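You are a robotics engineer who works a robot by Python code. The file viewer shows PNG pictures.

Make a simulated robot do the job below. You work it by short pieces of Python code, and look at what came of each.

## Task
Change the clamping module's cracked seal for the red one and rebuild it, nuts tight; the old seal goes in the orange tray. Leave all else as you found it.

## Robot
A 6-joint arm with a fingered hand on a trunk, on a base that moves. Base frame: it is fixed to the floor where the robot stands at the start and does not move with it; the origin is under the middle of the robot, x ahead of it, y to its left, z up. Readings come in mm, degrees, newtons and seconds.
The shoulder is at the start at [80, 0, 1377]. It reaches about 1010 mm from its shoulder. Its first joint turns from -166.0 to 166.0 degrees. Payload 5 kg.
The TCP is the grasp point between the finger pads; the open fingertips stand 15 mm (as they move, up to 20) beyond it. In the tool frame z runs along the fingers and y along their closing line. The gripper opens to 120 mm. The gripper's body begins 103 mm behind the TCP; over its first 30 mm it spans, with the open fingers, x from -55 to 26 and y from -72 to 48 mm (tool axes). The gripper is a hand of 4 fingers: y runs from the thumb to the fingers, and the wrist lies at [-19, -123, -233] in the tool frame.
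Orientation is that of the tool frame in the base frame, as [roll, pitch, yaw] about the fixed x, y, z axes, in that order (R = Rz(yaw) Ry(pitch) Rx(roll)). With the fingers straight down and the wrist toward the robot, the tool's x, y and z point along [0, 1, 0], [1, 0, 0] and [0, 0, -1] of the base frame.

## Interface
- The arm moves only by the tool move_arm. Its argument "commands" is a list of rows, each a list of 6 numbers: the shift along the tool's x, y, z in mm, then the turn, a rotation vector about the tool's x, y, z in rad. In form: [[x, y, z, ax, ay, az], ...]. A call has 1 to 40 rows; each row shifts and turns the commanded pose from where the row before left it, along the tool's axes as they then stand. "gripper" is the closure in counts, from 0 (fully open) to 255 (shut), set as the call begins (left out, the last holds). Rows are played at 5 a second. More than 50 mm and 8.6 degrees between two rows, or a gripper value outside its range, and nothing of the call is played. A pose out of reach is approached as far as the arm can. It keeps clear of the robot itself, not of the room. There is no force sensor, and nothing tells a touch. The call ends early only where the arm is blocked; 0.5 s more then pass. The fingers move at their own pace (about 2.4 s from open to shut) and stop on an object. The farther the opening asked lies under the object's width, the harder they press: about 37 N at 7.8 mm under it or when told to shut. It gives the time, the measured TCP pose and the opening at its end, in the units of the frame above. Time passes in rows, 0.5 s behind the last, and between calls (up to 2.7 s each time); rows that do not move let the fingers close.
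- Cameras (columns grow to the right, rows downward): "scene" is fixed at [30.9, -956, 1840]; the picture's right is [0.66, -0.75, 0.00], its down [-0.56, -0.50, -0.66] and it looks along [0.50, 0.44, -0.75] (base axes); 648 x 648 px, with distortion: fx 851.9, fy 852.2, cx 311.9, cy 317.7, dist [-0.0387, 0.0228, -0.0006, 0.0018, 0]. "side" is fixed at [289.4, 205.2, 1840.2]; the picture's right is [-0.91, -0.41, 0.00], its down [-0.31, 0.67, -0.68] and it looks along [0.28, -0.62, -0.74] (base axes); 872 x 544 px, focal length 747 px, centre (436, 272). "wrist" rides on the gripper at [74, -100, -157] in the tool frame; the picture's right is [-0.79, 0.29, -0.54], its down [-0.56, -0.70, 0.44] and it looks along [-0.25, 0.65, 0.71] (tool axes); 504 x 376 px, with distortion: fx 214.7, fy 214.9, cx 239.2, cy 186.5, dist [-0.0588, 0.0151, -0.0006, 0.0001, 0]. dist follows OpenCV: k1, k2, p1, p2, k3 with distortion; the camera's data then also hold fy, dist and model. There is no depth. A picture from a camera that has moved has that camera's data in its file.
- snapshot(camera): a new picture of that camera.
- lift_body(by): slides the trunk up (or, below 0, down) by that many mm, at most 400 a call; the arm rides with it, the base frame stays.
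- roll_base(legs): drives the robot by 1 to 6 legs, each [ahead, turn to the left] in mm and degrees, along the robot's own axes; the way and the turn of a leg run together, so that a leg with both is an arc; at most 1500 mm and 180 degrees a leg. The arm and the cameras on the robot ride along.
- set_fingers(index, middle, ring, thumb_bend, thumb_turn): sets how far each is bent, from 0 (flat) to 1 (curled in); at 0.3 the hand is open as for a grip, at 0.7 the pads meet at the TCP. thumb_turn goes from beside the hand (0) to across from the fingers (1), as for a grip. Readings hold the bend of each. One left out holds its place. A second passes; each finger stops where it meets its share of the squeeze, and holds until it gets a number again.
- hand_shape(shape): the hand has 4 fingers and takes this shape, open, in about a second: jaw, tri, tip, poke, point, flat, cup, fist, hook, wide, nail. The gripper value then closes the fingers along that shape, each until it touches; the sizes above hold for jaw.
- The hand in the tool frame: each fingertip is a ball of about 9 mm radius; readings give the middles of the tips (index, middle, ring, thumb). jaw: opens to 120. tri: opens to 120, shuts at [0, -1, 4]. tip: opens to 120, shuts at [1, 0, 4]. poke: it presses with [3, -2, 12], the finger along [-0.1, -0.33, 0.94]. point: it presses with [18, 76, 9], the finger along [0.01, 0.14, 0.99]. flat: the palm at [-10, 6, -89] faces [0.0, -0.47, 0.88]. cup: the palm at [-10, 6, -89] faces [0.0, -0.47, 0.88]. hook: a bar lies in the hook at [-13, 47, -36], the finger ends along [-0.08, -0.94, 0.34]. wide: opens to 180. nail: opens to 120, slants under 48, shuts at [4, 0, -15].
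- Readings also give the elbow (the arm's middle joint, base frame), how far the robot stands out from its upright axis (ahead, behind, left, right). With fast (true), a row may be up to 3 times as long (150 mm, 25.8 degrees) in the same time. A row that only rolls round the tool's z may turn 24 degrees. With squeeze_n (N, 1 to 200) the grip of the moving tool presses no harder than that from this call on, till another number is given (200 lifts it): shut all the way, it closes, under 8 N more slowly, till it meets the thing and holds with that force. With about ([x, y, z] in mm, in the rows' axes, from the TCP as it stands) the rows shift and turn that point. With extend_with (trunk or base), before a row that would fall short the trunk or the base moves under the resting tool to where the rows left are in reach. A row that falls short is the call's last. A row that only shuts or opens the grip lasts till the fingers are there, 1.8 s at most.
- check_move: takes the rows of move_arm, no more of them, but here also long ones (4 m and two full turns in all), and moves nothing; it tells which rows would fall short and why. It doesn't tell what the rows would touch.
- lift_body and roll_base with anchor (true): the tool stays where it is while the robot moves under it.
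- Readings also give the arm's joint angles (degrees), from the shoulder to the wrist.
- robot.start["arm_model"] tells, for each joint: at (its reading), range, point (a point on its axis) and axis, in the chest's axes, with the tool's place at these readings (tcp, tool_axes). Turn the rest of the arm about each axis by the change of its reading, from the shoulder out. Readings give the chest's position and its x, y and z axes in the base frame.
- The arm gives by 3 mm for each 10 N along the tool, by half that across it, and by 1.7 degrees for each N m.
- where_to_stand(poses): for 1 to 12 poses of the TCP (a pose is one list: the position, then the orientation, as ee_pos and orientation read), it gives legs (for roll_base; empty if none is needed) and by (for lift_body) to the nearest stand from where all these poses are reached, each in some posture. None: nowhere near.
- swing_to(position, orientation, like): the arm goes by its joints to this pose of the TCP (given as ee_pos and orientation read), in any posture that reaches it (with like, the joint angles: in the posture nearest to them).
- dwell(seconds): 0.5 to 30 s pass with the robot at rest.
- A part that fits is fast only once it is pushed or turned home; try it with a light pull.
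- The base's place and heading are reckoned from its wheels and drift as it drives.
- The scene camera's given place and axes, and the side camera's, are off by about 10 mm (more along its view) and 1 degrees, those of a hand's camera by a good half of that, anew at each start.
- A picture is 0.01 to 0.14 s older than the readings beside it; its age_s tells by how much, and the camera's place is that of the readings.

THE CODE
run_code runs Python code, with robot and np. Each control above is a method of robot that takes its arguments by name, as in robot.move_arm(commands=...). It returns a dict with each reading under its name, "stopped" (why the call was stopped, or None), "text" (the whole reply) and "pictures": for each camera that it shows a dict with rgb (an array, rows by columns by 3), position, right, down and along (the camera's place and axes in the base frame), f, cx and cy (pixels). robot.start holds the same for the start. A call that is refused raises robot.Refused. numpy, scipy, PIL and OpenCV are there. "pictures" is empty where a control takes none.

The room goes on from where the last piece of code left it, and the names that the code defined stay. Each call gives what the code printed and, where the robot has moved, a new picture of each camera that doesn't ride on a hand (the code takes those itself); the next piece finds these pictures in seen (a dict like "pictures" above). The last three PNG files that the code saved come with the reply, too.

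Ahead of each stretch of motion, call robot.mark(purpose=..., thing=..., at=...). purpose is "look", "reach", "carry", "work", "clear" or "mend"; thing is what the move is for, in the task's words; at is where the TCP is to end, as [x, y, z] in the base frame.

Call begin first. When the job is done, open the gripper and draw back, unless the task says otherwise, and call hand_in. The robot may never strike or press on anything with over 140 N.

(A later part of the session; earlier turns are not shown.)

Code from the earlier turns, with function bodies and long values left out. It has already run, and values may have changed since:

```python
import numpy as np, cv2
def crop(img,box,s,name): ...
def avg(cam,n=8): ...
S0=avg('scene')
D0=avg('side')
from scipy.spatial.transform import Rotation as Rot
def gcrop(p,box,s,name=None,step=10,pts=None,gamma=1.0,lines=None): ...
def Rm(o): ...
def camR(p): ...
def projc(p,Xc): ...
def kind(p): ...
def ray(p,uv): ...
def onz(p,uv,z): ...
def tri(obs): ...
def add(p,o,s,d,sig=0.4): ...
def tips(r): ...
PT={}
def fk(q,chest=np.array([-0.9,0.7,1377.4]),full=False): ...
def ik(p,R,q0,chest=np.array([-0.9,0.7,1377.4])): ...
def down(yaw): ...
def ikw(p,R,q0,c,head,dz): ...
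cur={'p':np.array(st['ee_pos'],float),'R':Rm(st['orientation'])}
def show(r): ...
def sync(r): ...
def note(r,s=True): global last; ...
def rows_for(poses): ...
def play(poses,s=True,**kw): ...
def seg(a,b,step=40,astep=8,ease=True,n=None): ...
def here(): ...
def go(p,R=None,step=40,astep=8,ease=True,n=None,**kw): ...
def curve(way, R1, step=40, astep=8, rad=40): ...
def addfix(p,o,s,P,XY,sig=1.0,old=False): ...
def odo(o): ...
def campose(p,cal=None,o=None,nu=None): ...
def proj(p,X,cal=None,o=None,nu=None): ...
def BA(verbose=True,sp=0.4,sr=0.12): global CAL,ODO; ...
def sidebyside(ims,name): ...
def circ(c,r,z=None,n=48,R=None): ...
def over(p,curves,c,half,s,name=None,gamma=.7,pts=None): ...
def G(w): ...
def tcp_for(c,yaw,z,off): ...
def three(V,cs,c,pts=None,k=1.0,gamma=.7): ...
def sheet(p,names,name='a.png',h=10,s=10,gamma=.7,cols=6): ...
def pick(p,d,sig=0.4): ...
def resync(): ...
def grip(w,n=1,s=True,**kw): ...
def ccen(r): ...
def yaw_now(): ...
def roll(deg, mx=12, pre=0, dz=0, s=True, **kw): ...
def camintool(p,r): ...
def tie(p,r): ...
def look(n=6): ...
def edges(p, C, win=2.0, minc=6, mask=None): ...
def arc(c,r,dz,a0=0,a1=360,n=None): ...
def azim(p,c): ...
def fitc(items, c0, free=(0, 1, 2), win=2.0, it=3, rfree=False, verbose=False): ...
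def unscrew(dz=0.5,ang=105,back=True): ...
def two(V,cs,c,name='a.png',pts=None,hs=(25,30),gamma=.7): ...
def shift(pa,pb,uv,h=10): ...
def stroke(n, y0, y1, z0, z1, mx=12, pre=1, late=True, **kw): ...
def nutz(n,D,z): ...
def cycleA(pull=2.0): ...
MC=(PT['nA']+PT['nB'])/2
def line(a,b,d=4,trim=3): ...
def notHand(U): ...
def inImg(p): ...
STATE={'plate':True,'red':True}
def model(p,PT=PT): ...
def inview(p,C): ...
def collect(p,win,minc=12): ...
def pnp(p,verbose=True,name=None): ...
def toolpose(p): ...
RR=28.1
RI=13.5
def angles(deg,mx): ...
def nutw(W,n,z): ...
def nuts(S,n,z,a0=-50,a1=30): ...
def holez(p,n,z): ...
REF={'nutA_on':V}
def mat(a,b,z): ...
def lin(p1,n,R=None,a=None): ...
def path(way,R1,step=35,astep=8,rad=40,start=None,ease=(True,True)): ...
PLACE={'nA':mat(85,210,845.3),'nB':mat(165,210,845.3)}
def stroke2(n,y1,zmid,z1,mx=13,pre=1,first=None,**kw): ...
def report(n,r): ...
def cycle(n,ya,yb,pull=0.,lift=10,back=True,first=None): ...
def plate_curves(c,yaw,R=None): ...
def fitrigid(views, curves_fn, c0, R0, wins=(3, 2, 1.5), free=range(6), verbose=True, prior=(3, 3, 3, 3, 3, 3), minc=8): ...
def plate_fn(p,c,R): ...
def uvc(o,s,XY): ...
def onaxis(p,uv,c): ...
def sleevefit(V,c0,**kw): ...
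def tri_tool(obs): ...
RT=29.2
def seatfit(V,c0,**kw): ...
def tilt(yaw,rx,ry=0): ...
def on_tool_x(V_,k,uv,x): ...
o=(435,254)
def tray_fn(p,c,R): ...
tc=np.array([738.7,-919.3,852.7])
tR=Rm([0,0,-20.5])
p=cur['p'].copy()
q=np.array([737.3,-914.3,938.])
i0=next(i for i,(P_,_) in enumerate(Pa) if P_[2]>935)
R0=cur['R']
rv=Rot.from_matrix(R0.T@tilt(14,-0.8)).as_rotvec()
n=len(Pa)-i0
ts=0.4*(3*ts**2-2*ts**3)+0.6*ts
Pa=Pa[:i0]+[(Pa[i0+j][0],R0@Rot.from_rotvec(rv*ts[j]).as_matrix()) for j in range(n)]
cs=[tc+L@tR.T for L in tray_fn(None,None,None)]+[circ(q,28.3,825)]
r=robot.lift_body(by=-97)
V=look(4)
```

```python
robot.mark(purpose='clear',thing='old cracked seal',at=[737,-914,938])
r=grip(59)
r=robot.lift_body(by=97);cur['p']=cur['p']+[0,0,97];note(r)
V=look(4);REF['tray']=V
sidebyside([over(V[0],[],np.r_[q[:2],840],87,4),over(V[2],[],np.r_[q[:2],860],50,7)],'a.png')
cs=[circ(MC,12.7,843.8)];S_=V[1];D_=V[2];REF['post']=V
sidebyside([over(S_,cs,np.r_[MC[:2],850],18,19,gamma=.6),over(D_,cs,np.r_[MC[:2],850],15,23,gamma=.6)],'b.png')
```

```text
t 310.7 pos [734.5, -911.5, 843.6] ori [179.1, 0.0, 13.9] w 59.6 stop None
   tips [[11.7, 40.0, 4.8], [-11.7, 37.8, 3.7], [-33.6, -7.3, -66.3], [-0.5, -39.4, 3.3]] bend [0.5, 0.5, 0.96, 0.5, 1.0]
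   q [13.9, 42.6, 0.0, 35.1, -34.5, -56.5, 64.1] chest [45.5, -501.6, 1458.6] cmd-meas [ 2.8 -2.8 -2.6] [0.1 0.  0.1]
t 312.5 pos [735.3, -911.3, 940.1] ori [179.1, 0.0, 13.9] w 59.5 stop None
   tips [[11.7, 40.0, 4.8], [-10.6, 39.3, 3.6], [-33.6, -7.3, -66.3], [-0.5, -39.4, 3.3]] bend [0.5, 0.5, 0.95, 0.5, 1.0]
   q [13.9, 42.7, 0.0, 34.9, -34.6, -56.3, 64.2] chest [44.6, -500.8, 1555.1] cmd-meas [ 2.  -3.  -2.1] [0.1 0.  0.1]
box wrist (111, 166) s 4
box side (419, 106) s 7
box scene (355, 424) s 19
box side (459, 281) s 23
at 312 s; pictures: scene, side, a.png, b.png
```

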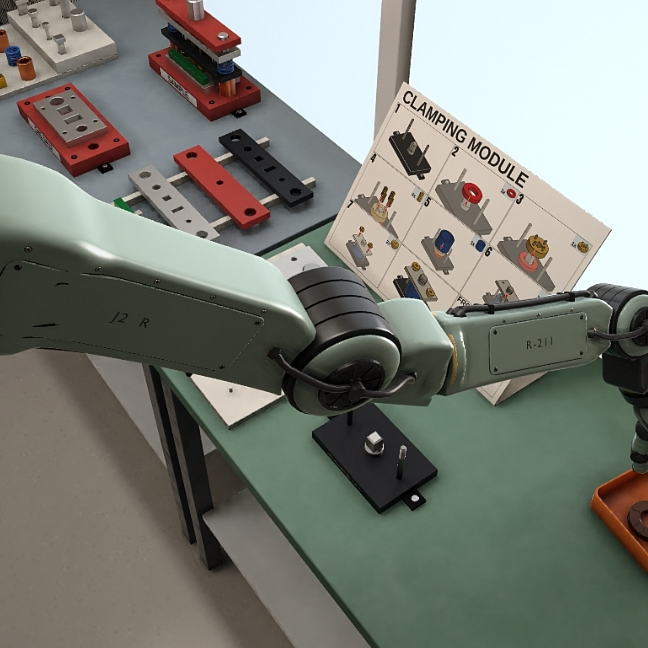

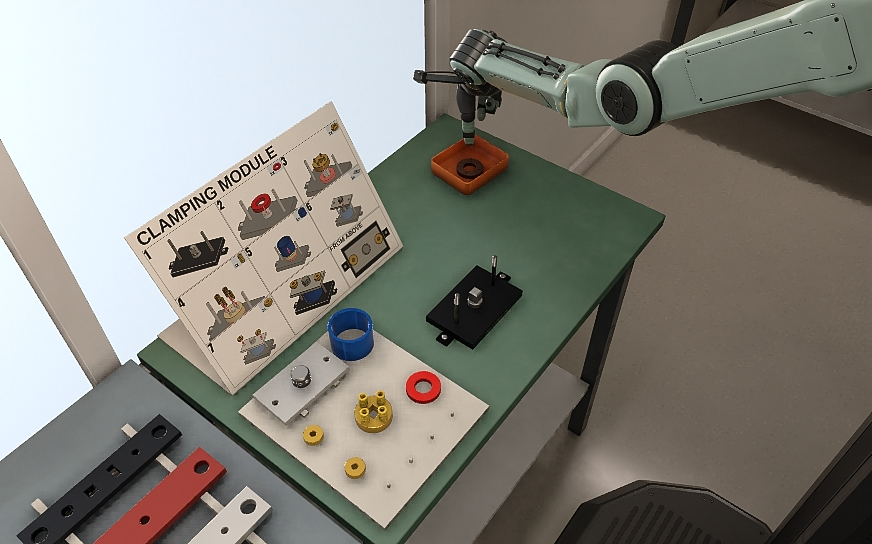

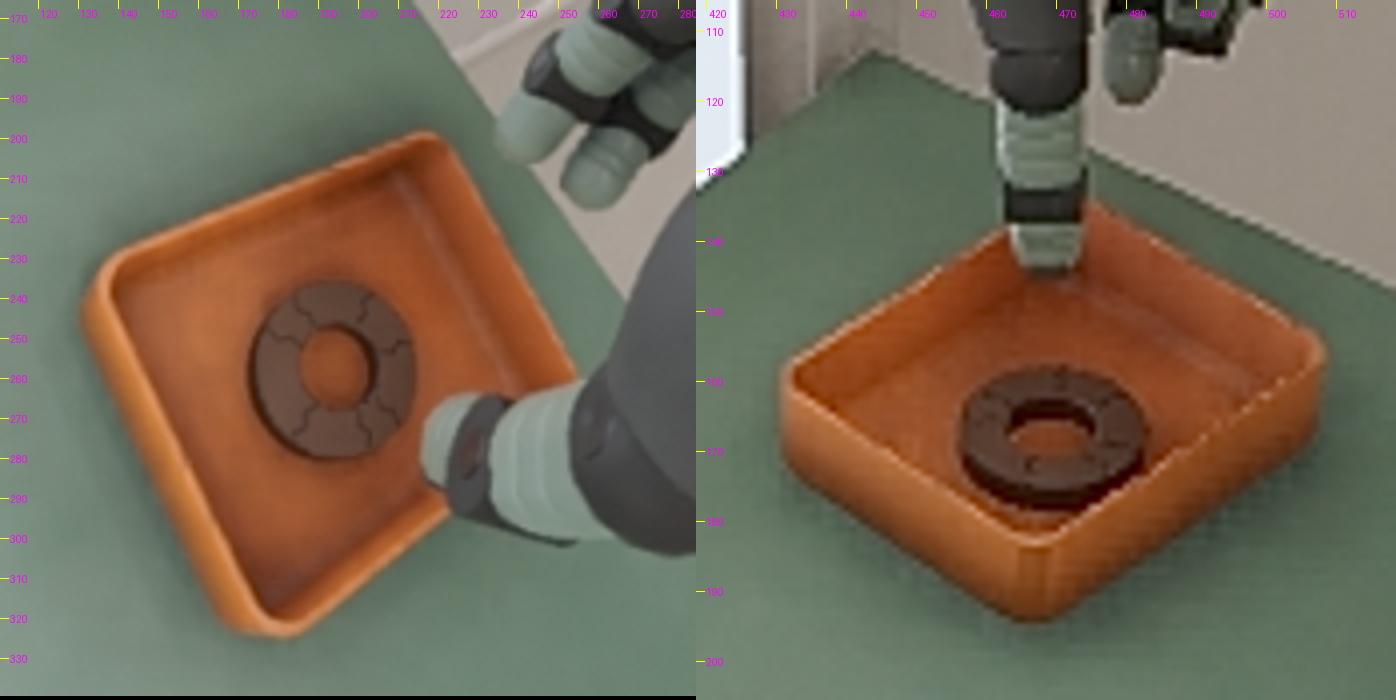

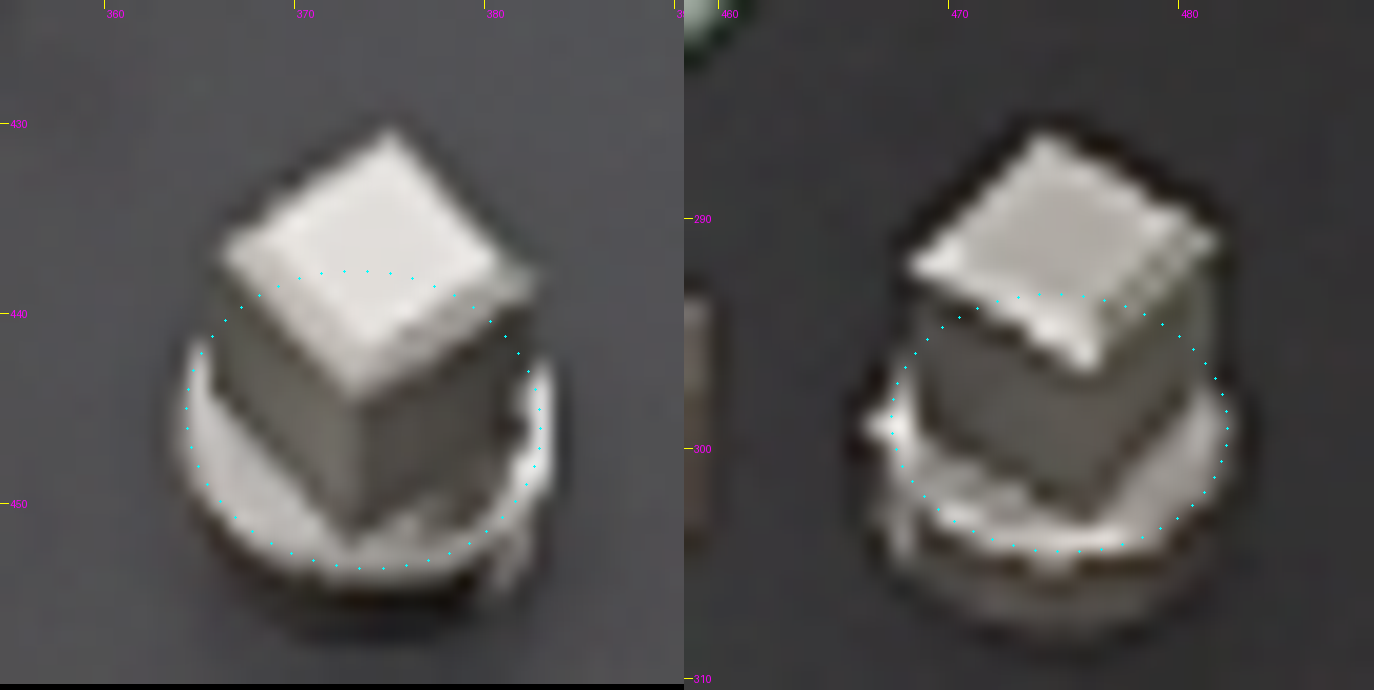

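```python
robot.mark(purpose='reach',thing='red seal',at=[587,-384,844])
k=np.array([587.3,-383.9,0]);p=cur['p'].copy()
Pa=path([k+[10,-40,948],k+[0,0,900],k+[0,0,862]],tilt(81,-0.8),rad=40)
r=play(Pa+seg(Pa[-1],(k+[0,0,847],Pa[-1][1]),n=3),gripper=G(68))
STATE['red']=False
V=look(4);pnp(V[0]);print(toolpose(V[0])[0],cur['p']);REF['red_open']=V
def redfit(V,c0,**kw):
    it=[(V[0],RR,0,120,220),(V[0],RI,0,-80,80),(V[0],RR,-9.7,-60,40),(V[1],RR,-9.7,-30,70),(V[1],RI,0,-80,80),(V[2],RR,-9.7,-70,30),(V[2],RI,0,-80,80),(V[2],RR,0,140,200)]
    return fitc(it,c0,verbose=True,**kw)
c=redfit(V,PT['red'])
cs=[circ(c,RR),circ(c,RI)]
sidebyside([over(V[1],cs,c,50,7,pts=tips(r)),over(V[2],cs,c,40,8.75,pts=tips(r))],'a.png')
over(V[0],cs,c,62,8,'b.png',pts=tips(r))
```

```text
t 318.5 pos [587.3, -380.2, 847.7] ori [179.2, 0.5, 80.8] w 67.4 stop None
   tips [[12.6, 43.5, 5.0], [-11.0, 43.4, 4.0], [-33.6, -7.3, -66.3], [-1.0, -43.4, 2.8]] bend [0.47, 0.47, 0.95, 0.49, 1.0]
   q [-34.5, -1.2, 0.0, 86.2, -23.7, -54.1, 40.2] chest [44.3, -500.3, 1555.1] cmd-meas [ 0.  -3.7 -0.7] [ 0.5 -0.1  0.2]
pnp [-0.15 -1.2  -2.2   0.22 -0.09  0.04] sd [0.06 0.13 0.13 0.04 0.04 0.03] n 222 mad 0.12 
[ 587.15 -381.43  845.47] [ 587.3 -383.9  847. ]
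fit [ 586.96 -383.64  839.71] dr 0.0 n 148 mad 0.25
box scene (221, 320) s 7
box side (382, 345) s 8.75
box wrist (179, 174) s 8
at 319 s; pictures: scene, side, a.png, b.png
```

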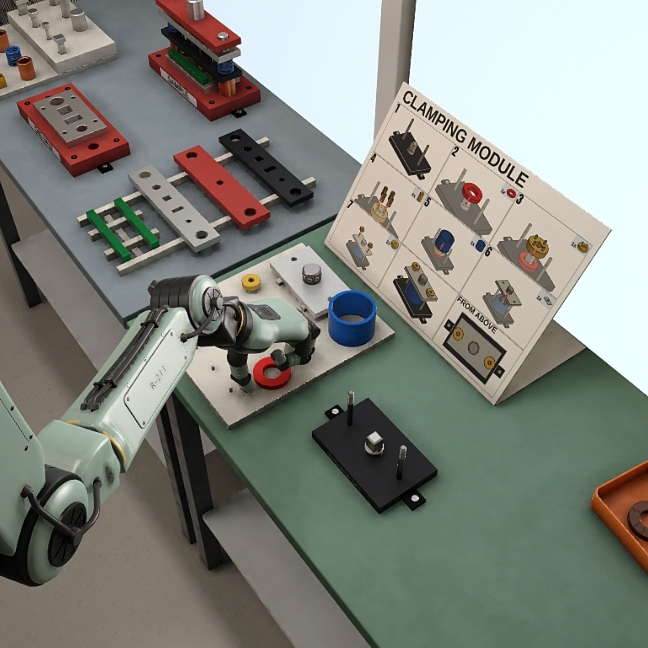

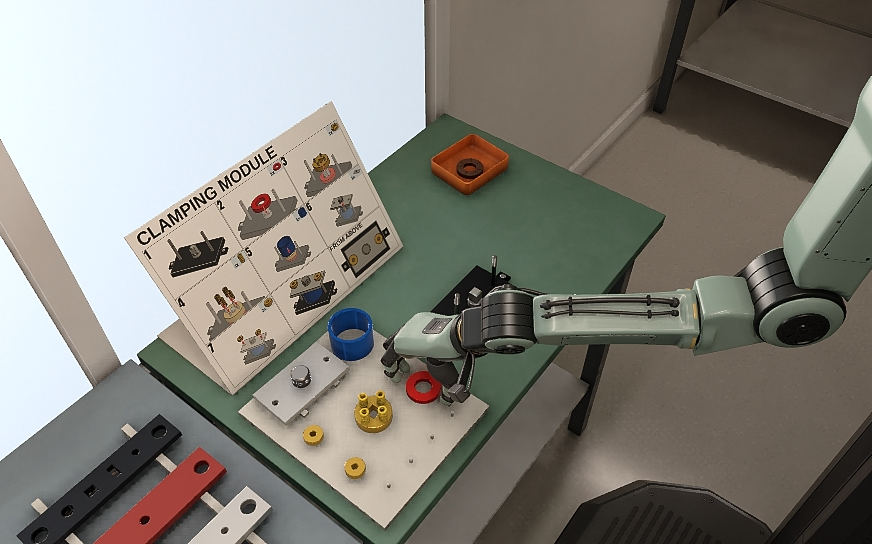

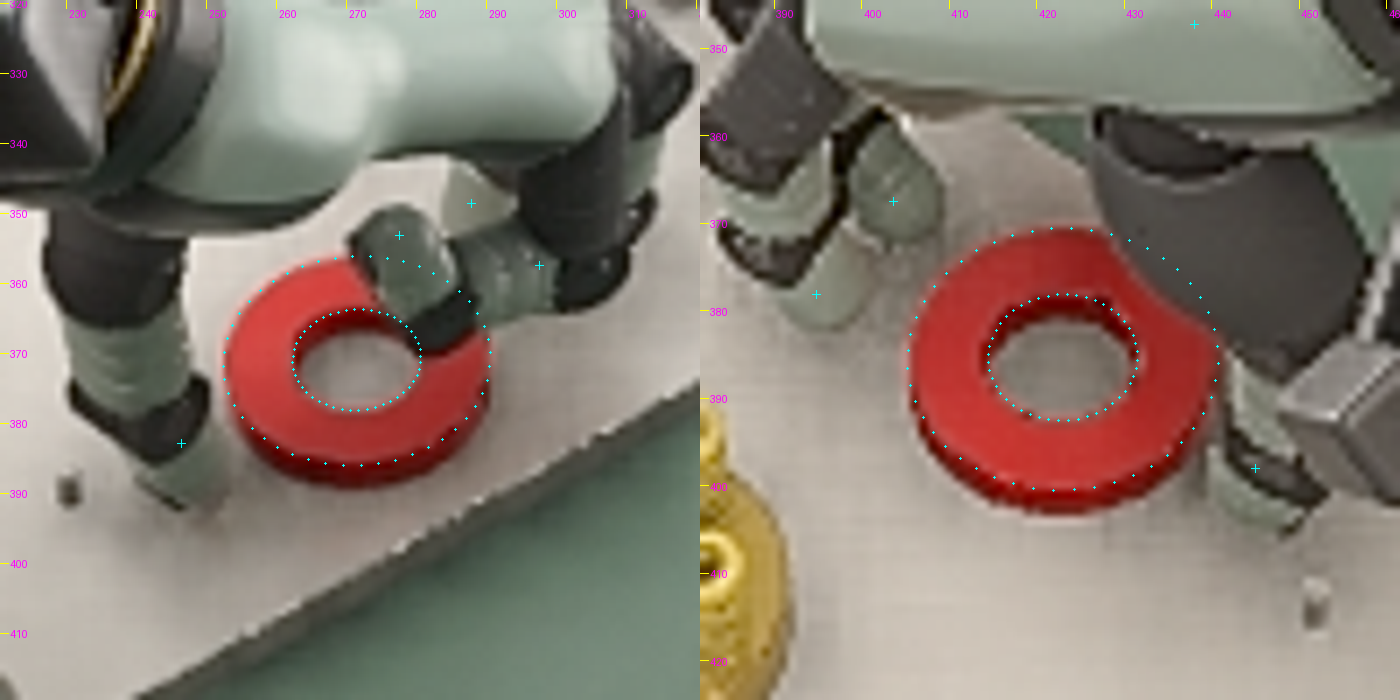

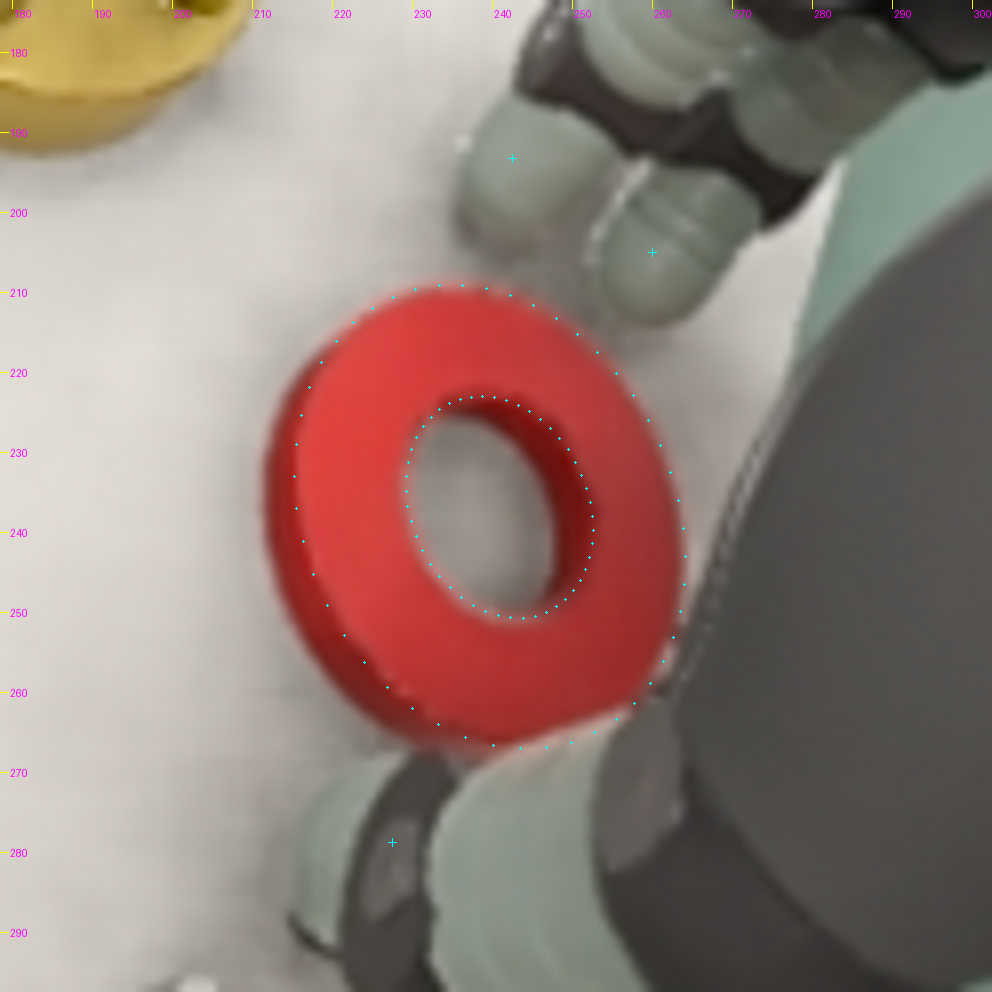

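```python
p=cur['p']+[-0.2,-2.2,-3.3]
r=play([(p,cur['R'])],s=False)
r=grip(41,2,squeeze_n=14);print(ccen(r))
V=look(4);pnp(V[0]);print(toolpose(V[0])[0],cur['p']);REF['red_grip']=V;c=redfit(V,c)
robot.mark(purpose='carry',thing='red seal',at=[582,-580,848])
r=play([(p+[0,0,dz],cur['R']) for dz in (2,5,10)],s=False)
V=look(4);pnp(V[0]);c1=redfit(V,c+[0,0,8]);print(toolpose(V[0])[0],cur['p'])
over(V[0],[circ(c1,RR),circ(c1,RI)],c1,50,8,'b.png')
if c1[2]>c[2]+5:
    p=cur['p'].copy();k=np.array([582.2,-581.2,0])
    Pa=path([[p[0],p[1],945],k+[0,0,945],k+[0,0,886]],None,step=30,rad=25)
    r=play(Pa);print(ccen(r))
    V=look(6);pnp(V[0]);c2=redfit(V,np.r_[MC[:2],c1[2]+886-p[2]],win=3);print(toolpose(V[0])[0],cur['p']);REF['red_over']=V
    cs=[circ(c2,RR),circ(c2,RI)]
    sidebyside([over(V[1],cs,c2,35,10),over(V[2],cs,c2,28,12.5)],'a.png')
    over(V[0],cs,c2,50,10,'b.png')
```

```text
t 320.7 pos [586.6, -382.1, 847.0] ori [179.5, 0.2, 80.7] w 48.3 stop None
   tips [[10.6, 31.6, 4.6], [-10.8, 32.1, 4.2], [-32.9, -6.7, -75.1], [-0.5, -34.0, 3.2]] bend [0.55, 0.55, 1.0, 0.53, 1.0]
   q [-34.2, -1.2, 0.0, 86.2, -23.3, -54.1, 39.8] chest [44.4, -500.8, 1555.0] cmd-meas [ 0.5 -4.  -3.3] [ 0.1 -0.3  0.3]
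(array([-0.85, -0.2 ]), np.float64(33.799933435306876))
pnp [ 0.46 -0.86 -1.95  0.03 -0.21  0.1 ] sd [0.06 0.14 0.13 0.03 0.04 0.03] n 220 mad 0.12 
[ 587.06 -382.95  845.08] [ 587.1 -386.1  843.7]
fit [ 586.88 -383.27  839.95] dr 0.0 n 149 mad 0.26
pnp [-0.67  1.49 -2.24 -0.03 -0.07  0.07] sd [0.06 0.13 0.12 0.03 0.03 0.03] n 231 mad 0.12 
fit [ 587.28 -383.5   847.14] dr 0.0 n 149 mad 0.25
[ 587.03 -383.29  852.68] [ 587.1 -386.1  853.7]
box wrist (189, 185) s 8
t 325.3 pos [582.8, -578.3, 886.8] ori [179.2, 0.2, 80.8] w 48.1 stop None
   tips [[10.6, 31.6, 4.6], [-10.8, 32.1, 4.2], [-33.5, -5.4, -78.8], [-0.5, -34.0, 3.2]] bend [0.55, 0.55, 1.0, 0.54, 1.0]
   q [-2.2, -6.0, 0.0, 97.8, 0.2, -54.0, -0.8] chest [44.4, -502.4, 1555.3] cmd-meas [-0.6 -2.9 -0.8] [ 0.2 -0.   0.2]
(array([-0.85, -0.2 ]), np.float64(33.799933435306876))
pnp [-1.25 -0.6  -1.74 -0.06 -0.04 -0.09] sd [0.12 0.19 0.3  0.09 0.06 0.06] n 154 mad 0.12 
fit [ 581.54 -579.47  879.26] dr 0.0 n 146 mad 0.25
[ 581.53 -578.91  885.08] [ 582.2 -581.2  886. ]
box scene (339, 395) s 10
box side (447, 257) s 12.5
box wrist (189, 185) s 10
at 325 s; pictures: scene, side, a.png, b.png
```

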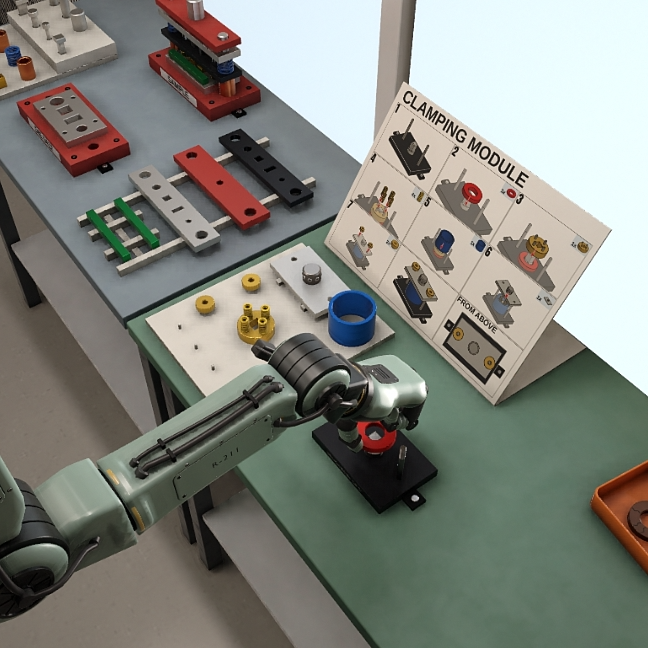

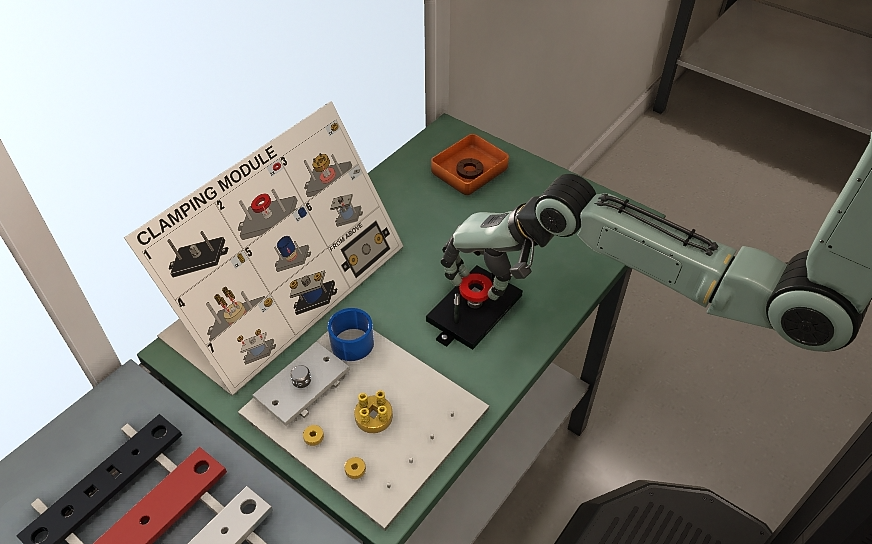

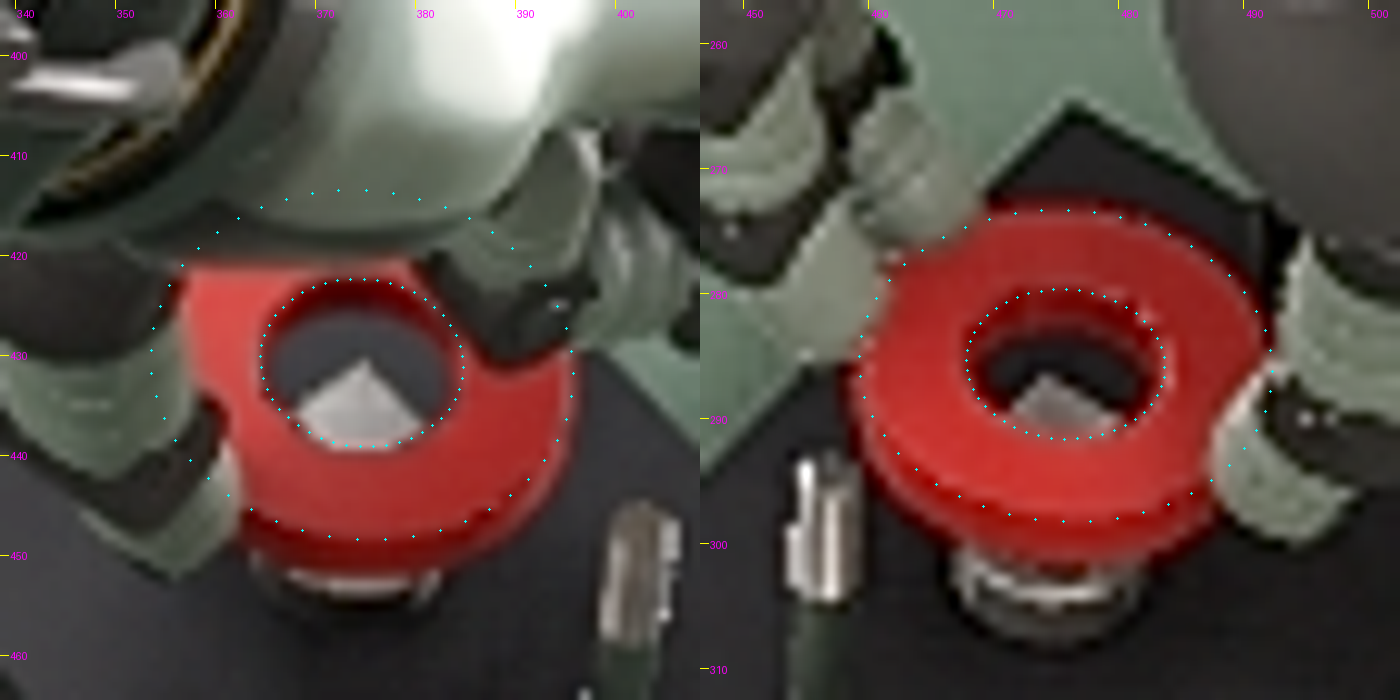

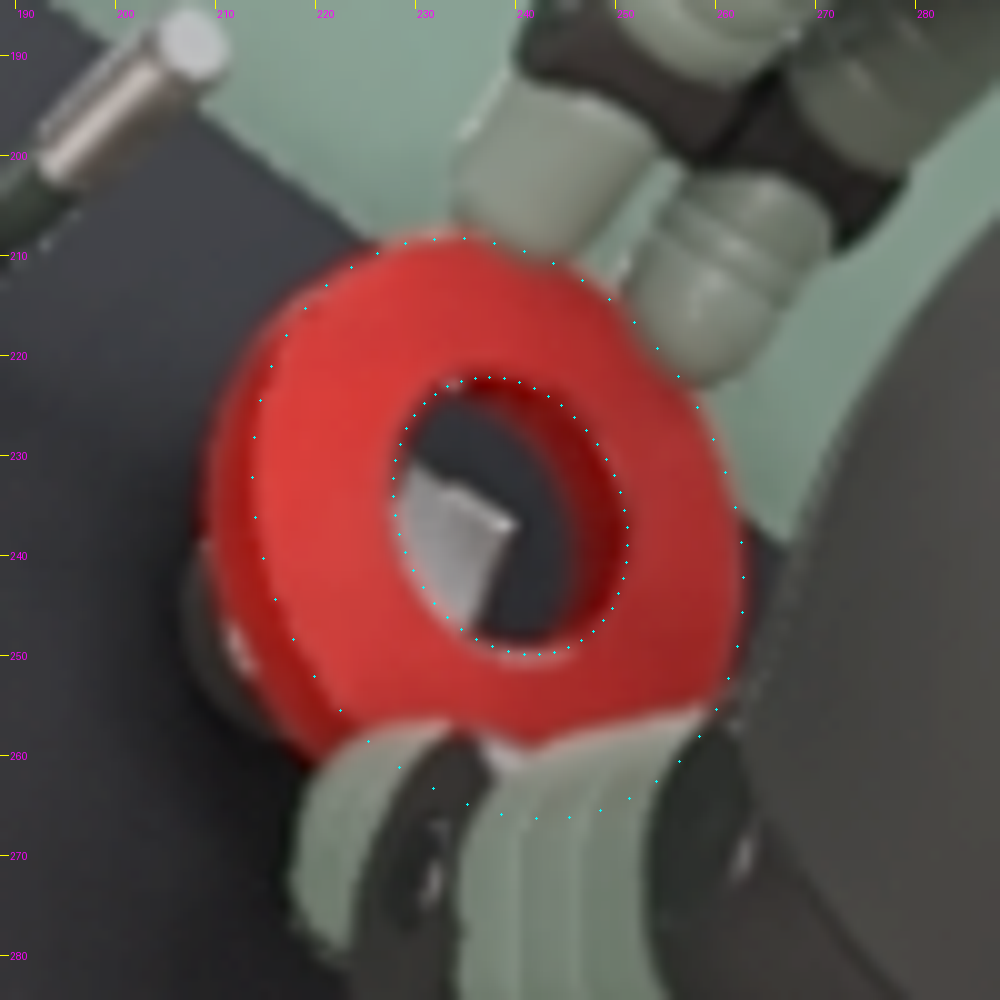

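```python
AXM=np.array([581.87,-579.7])
p=cur['p']+np.r_[AXM-c2[:2],-23.5]
r=play(seg(here(),(p,cur['R']),n=5),s=False)
V=look(6);pnp(V[0]);c3=redfit(V,c2+[0,0,-23.5]);print(toolpose(V[0])[0],cur['p'])
e=AXM-c3[:2];print('error',e)
if np.linalg.norm(e)<1.5:
    robot.mark(purpose='work',thing='red seal',at=[582,-580,848])
    p=cur['p']+np.r_[e*.8,0];dz=843.8-c3[2]-1.5
    r=play([(p+[0,0,dz*f],cur['R']) for f in (.05,.2,.4,.6,.8,1)]);print(ccen(r))
    V=look(6);pnp(V[0]);c3=redfit(V,np.r_[AXM,844.5]);print(toolpose(V[0])[0],cur['p'])
cs=[circ(AXM.tolist()+[843.8],RR),circ(AXM.tolist()+[843.8],RI)]
sidebyside([over(V[1],cs,c3,35,10),over(V[2],cs,c3,28,12.5)],'a.png')
over(V[0],cs,c3,50,10,'b.png')
```

```text
pnp [-0.79 -0.36 -2.29 -0.13 -0.12 -0.15] sd [0.12 0.38 0.24 0.31 0.18 0.11] n 152 mad 0.12 
fit [ 581.96 -580.14  855.5 ] dr 0.0 n 148 mad 0.25
[ 581.67 -579.17  861.56] [ 582.53 -581.43  862.5 ]
error [-0.09  0.44]
t 328.0 pos [583.0, -578.1, 851.1] ori [179.1, 0.2, 80.8] w 47.9 stop None
   tips [[10.6, 31.6, 4.6], [-10.8, 32.1, 4.2], [-33.5, -5.4, -78.8], [-0.5, -34.0, 3.2]] bend [0.55, 0.55, 1.0, 0.54, 1.0]
   q [-2.2, -5.2, 0.0, 91.1, 0.2, -48.0, -0.9] chest [44.2, -502.4, 1555.4] cmd-meas [-0.5 -3.  -1.8] [0.2 0.1 0.2]
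(array([-0.85, -0.2 ]), np.float64(33.799933435306876))
pnp [-1.05 -0.93 -1.11 -0.13 -0.08 -0.14] sd [0.11 0.4  0.23 0.38 0.21 0.13] n 153 mad 0.12 
fit [ 582.18 -579.77  844.5 ] dr 0.0 n 137 mad 0.24
[ 581.91 -579.04  850.03] [ 582.46 -581.08  849.3 ]
box scene (338, 410) s 10
box side (446, 270) s 12.5
box wrist (190, 185) s 10
at 328 s; pictures: scene, side, a.png, b.png
```

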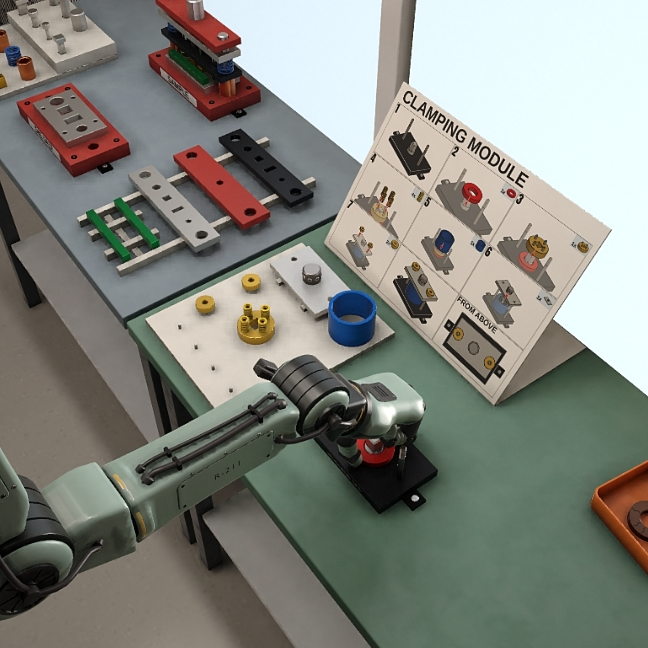

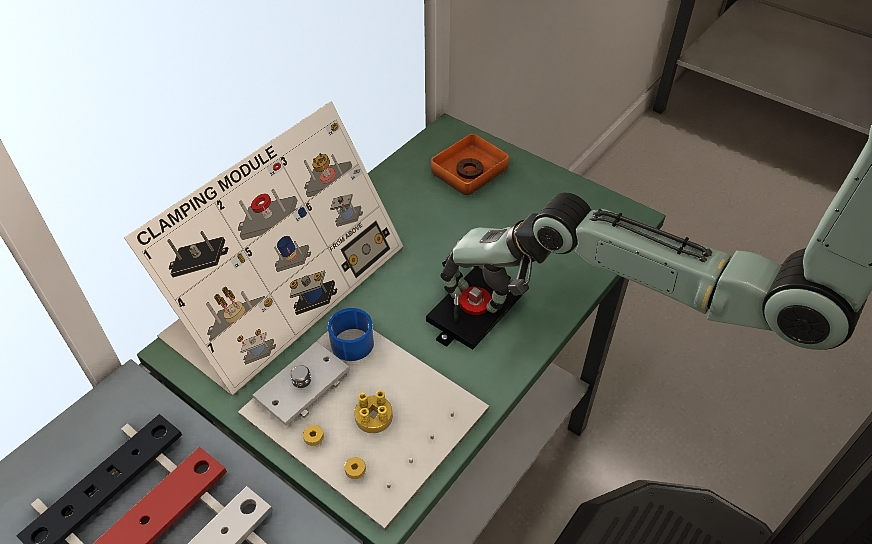

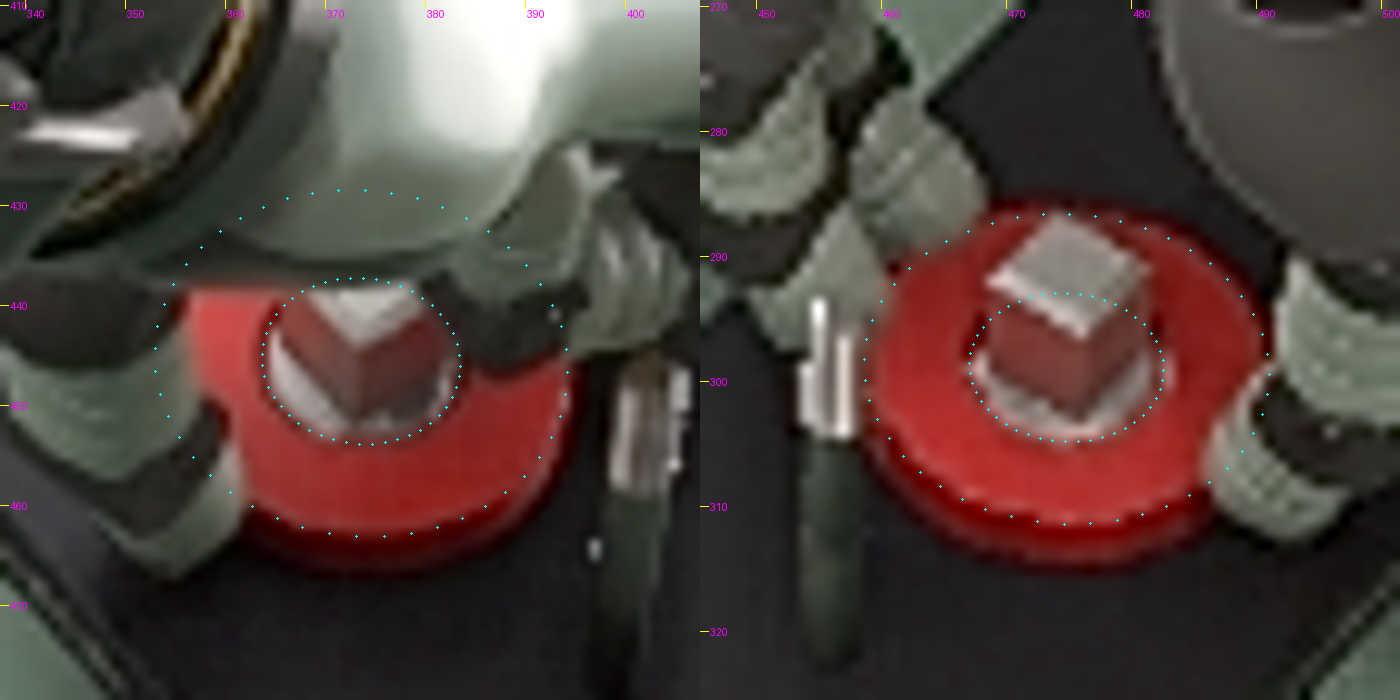

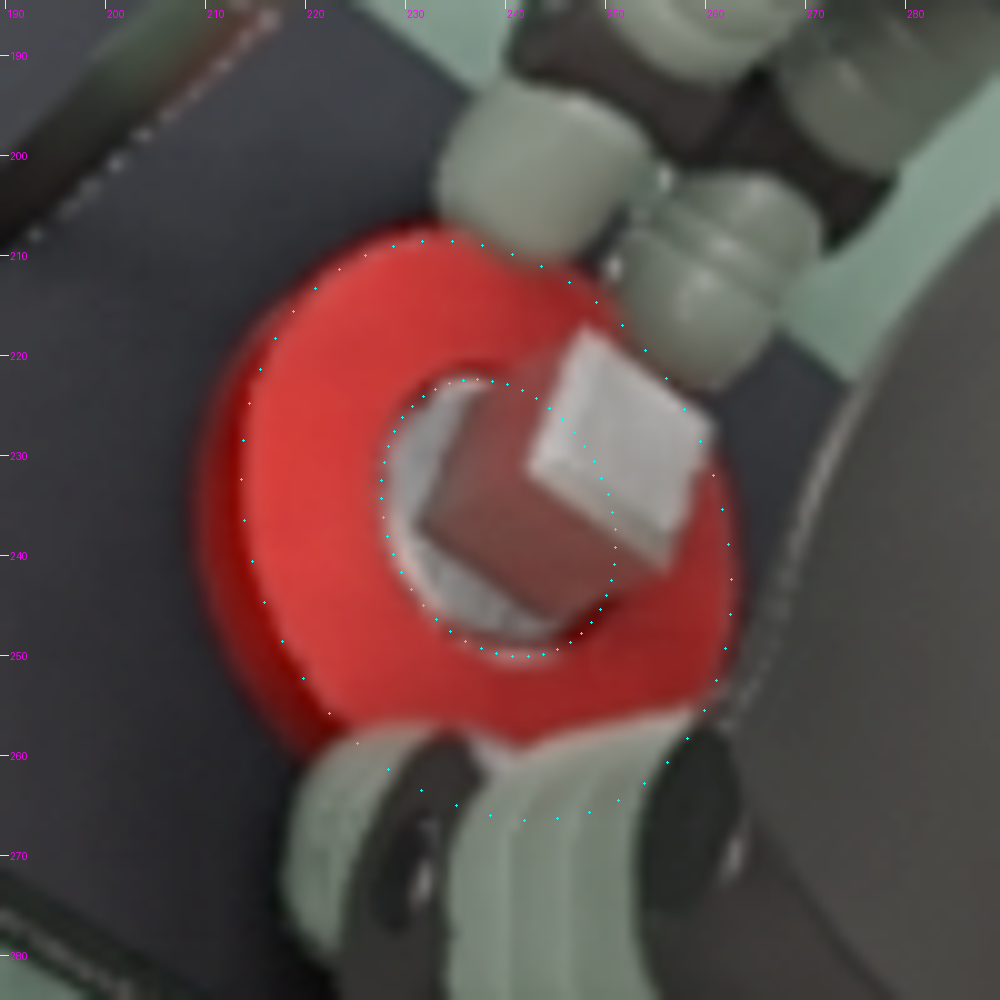

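```python
r=play([(cur['p']+[0,0,-1.3],cur['R'])],s=False)
robot.mark(purpose='clear',thing='red seal',at=[582,-580,940])
r=grip(66,s=False)
V=look(4);pnp(V[0]);c3=redfit(V,np.r_[AXM,844]);REF['red_in']=V
robot.mark(purpose='reach',thing='brass spring seat of the clamping module',at=[631,-305,846])
p=cur['p'].copy();k=np.array([631.0,-307.4,0])
Pa=path([[p[0],p[1],942],k+[0,0,942],k+[0,0,868]],80,rad=25)
r=play(Pa+seg(Pa[-1],(k+[0,0,847.3],Pa[-1][1]),n=3),gripper=G(70))
V=look(6);pnp(V[0]);print(toolpose(V[0])[0],cur['p']);REF['seat_open2']=V
c=seatfit(V,PLACE['seat_seen'])
S_=V[1];print(fitc([(S_,RR,0,110,250),(S_,RR,0,-60,60),(S_,RI,0,-80,80)],np.r_[AXM,843.8],free=(2,),verbose=True))
sidebyside([over(S_,[circ(np.r_[AXM,843.8],RR)],np.r_[AXM,848],28,12.5),over(V[0],[circ(c,RT)],c,50,7,pts=tips(r))],'a.png')
```

```text
pnp [-0.78 -0.86 -1.81 -0.05 -0.06 -0.14] sd [0.13 0.4  0.25 0.37 0.2  0.13] n 150 mad 0.13 
fit [ 582.56 -579.99  844.05] dr 0.0 n 134 mad 0.26
t 334.9 pos [630.7, -304.1, 848.0] ori [-180.0, 0.2, 80.1] w 68.3 stop None
   tips [[11.4, 44.0, 5.0], [-10.7, 44.3, 5.1], [-33.2, -8.3, -65.5], [0.3, -45.1, 2.3]] bend [0.46, 0.46, 0.95, 0.48, 1.0]
   q [-41.4, 10.0, 0.0, 73.0, -27.6, -56.0, 49.3] chest [44.3, -502.5, 1555.3] cmd-meas [ 0.3 -3.3 -0.7] [ 0.2 -0.  -0.1]
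pnp [ 0.76 -0.69 -2.42  0.05 -0.06 -0.  ] sd [0.07 0.1  0.18 0.06 0.03 0.03] n 193 mad 0.12 
[ 631.45 -304.79  845.58] [ 631.  -307.4  847.3]
fit [ 634.38 -305.11  846.44] dr 0.0 n 67 mad 0.3
fit [ 581.87 -579.7   843.39] dr 0.0 n 62 mad 0.13
[ 581.87 -579.7   843.39]
box scene (345, 415) s 12.5
box wrist (194, 180) s 7
at 335 s; pictures: scene, side, a.png
```

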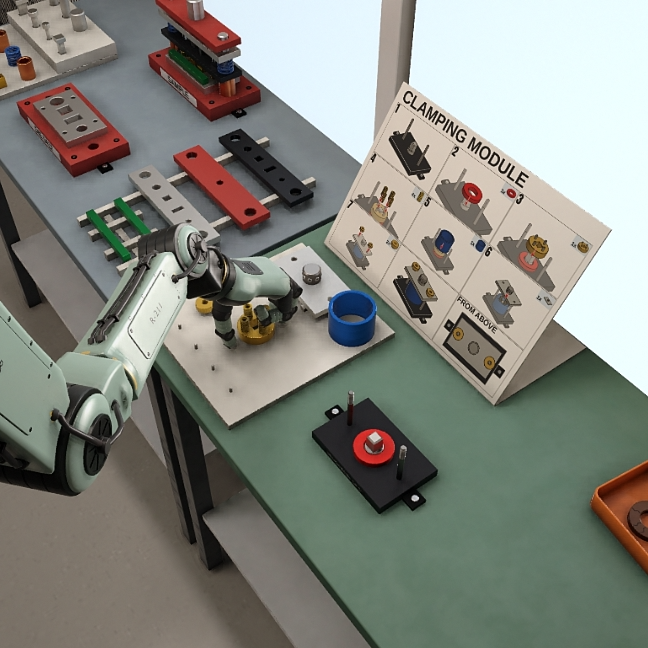

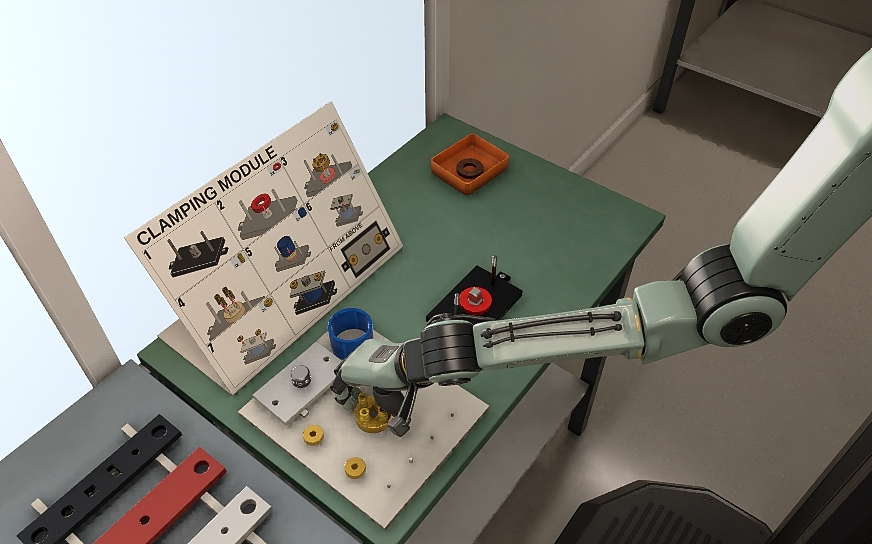

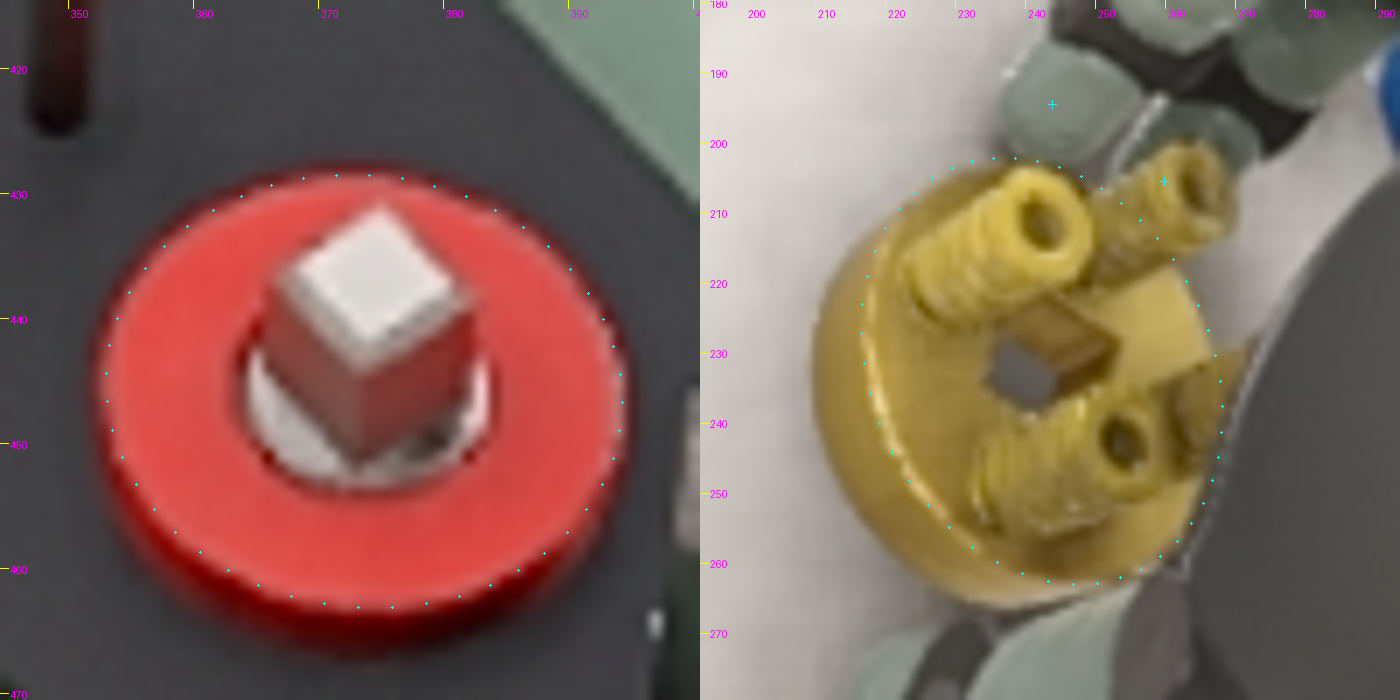

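```python
def seatfit2(V,c0):
    return fitc([(V[1],RT+.3,-16,-60,70),(V[2],RT+.3,-16,-70,50),(V[1],RT,0,-50,70),(V[2],RT,0,-80,60)],c0,free=(0,1),verbose=True,win=3)
for k_ in ('seat_mat','old_open','old_up','tray','red_over','red_in','seat_open2'):
    print(k_,end=' ');seatfit2(REF[k_],[632.5,-304.7,846])
c0=np.array([631.3,-304.5,846])
sidebyside([over(REF[k_][2],[circ(c0,RT)],c0,25,7) for k_ in ('seat_mat','old_open','red_in','seat_open2')],'a.png')
sidebyside([over(REF[k_][1],[circ(c0,RT)],c0,28,6.25) for k_ in ('seat_mat','old_open','red_in','seat_open2')],'b.png')
```

```text
seat_mat fit [ 631.96 -304.62  846.  ] dr 0.0 n 74 mad 0.31
old_open fit [ 635.25 -305.05  846.  ] dr 0.0 n 83 mad 0.37
old_up fit [ 635.26 -305.08  846.  ] dr 0.0 n 83 mad 0.35
tray fit [ 634.91 -305.88  846.  ] dr 0.0 n 43 mad 0.3
red_over fit [ 635.2 -305.2  846. ] dr 0.0 n 73 mad 0.37
red_in fit [ 635.29 -305.06  846.  ] dr 0.0 n 82 mad 0.34
seat_open2 fit [ 635.22 -305.17  846.  ] dr 0.0 n 78 mad 0.25
box side (349, 387) s 7
box side (349, 387) s 7
box side (349, 387) s 7
box side (349, 387) s 7
box scene (225, 296) s 6.25
box scene (225, 296) s 6.25
box scene (225, 296) s 6.25
box scene (225, 296) s 6.25
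at 335 s; pictures: a.png, b.png
```

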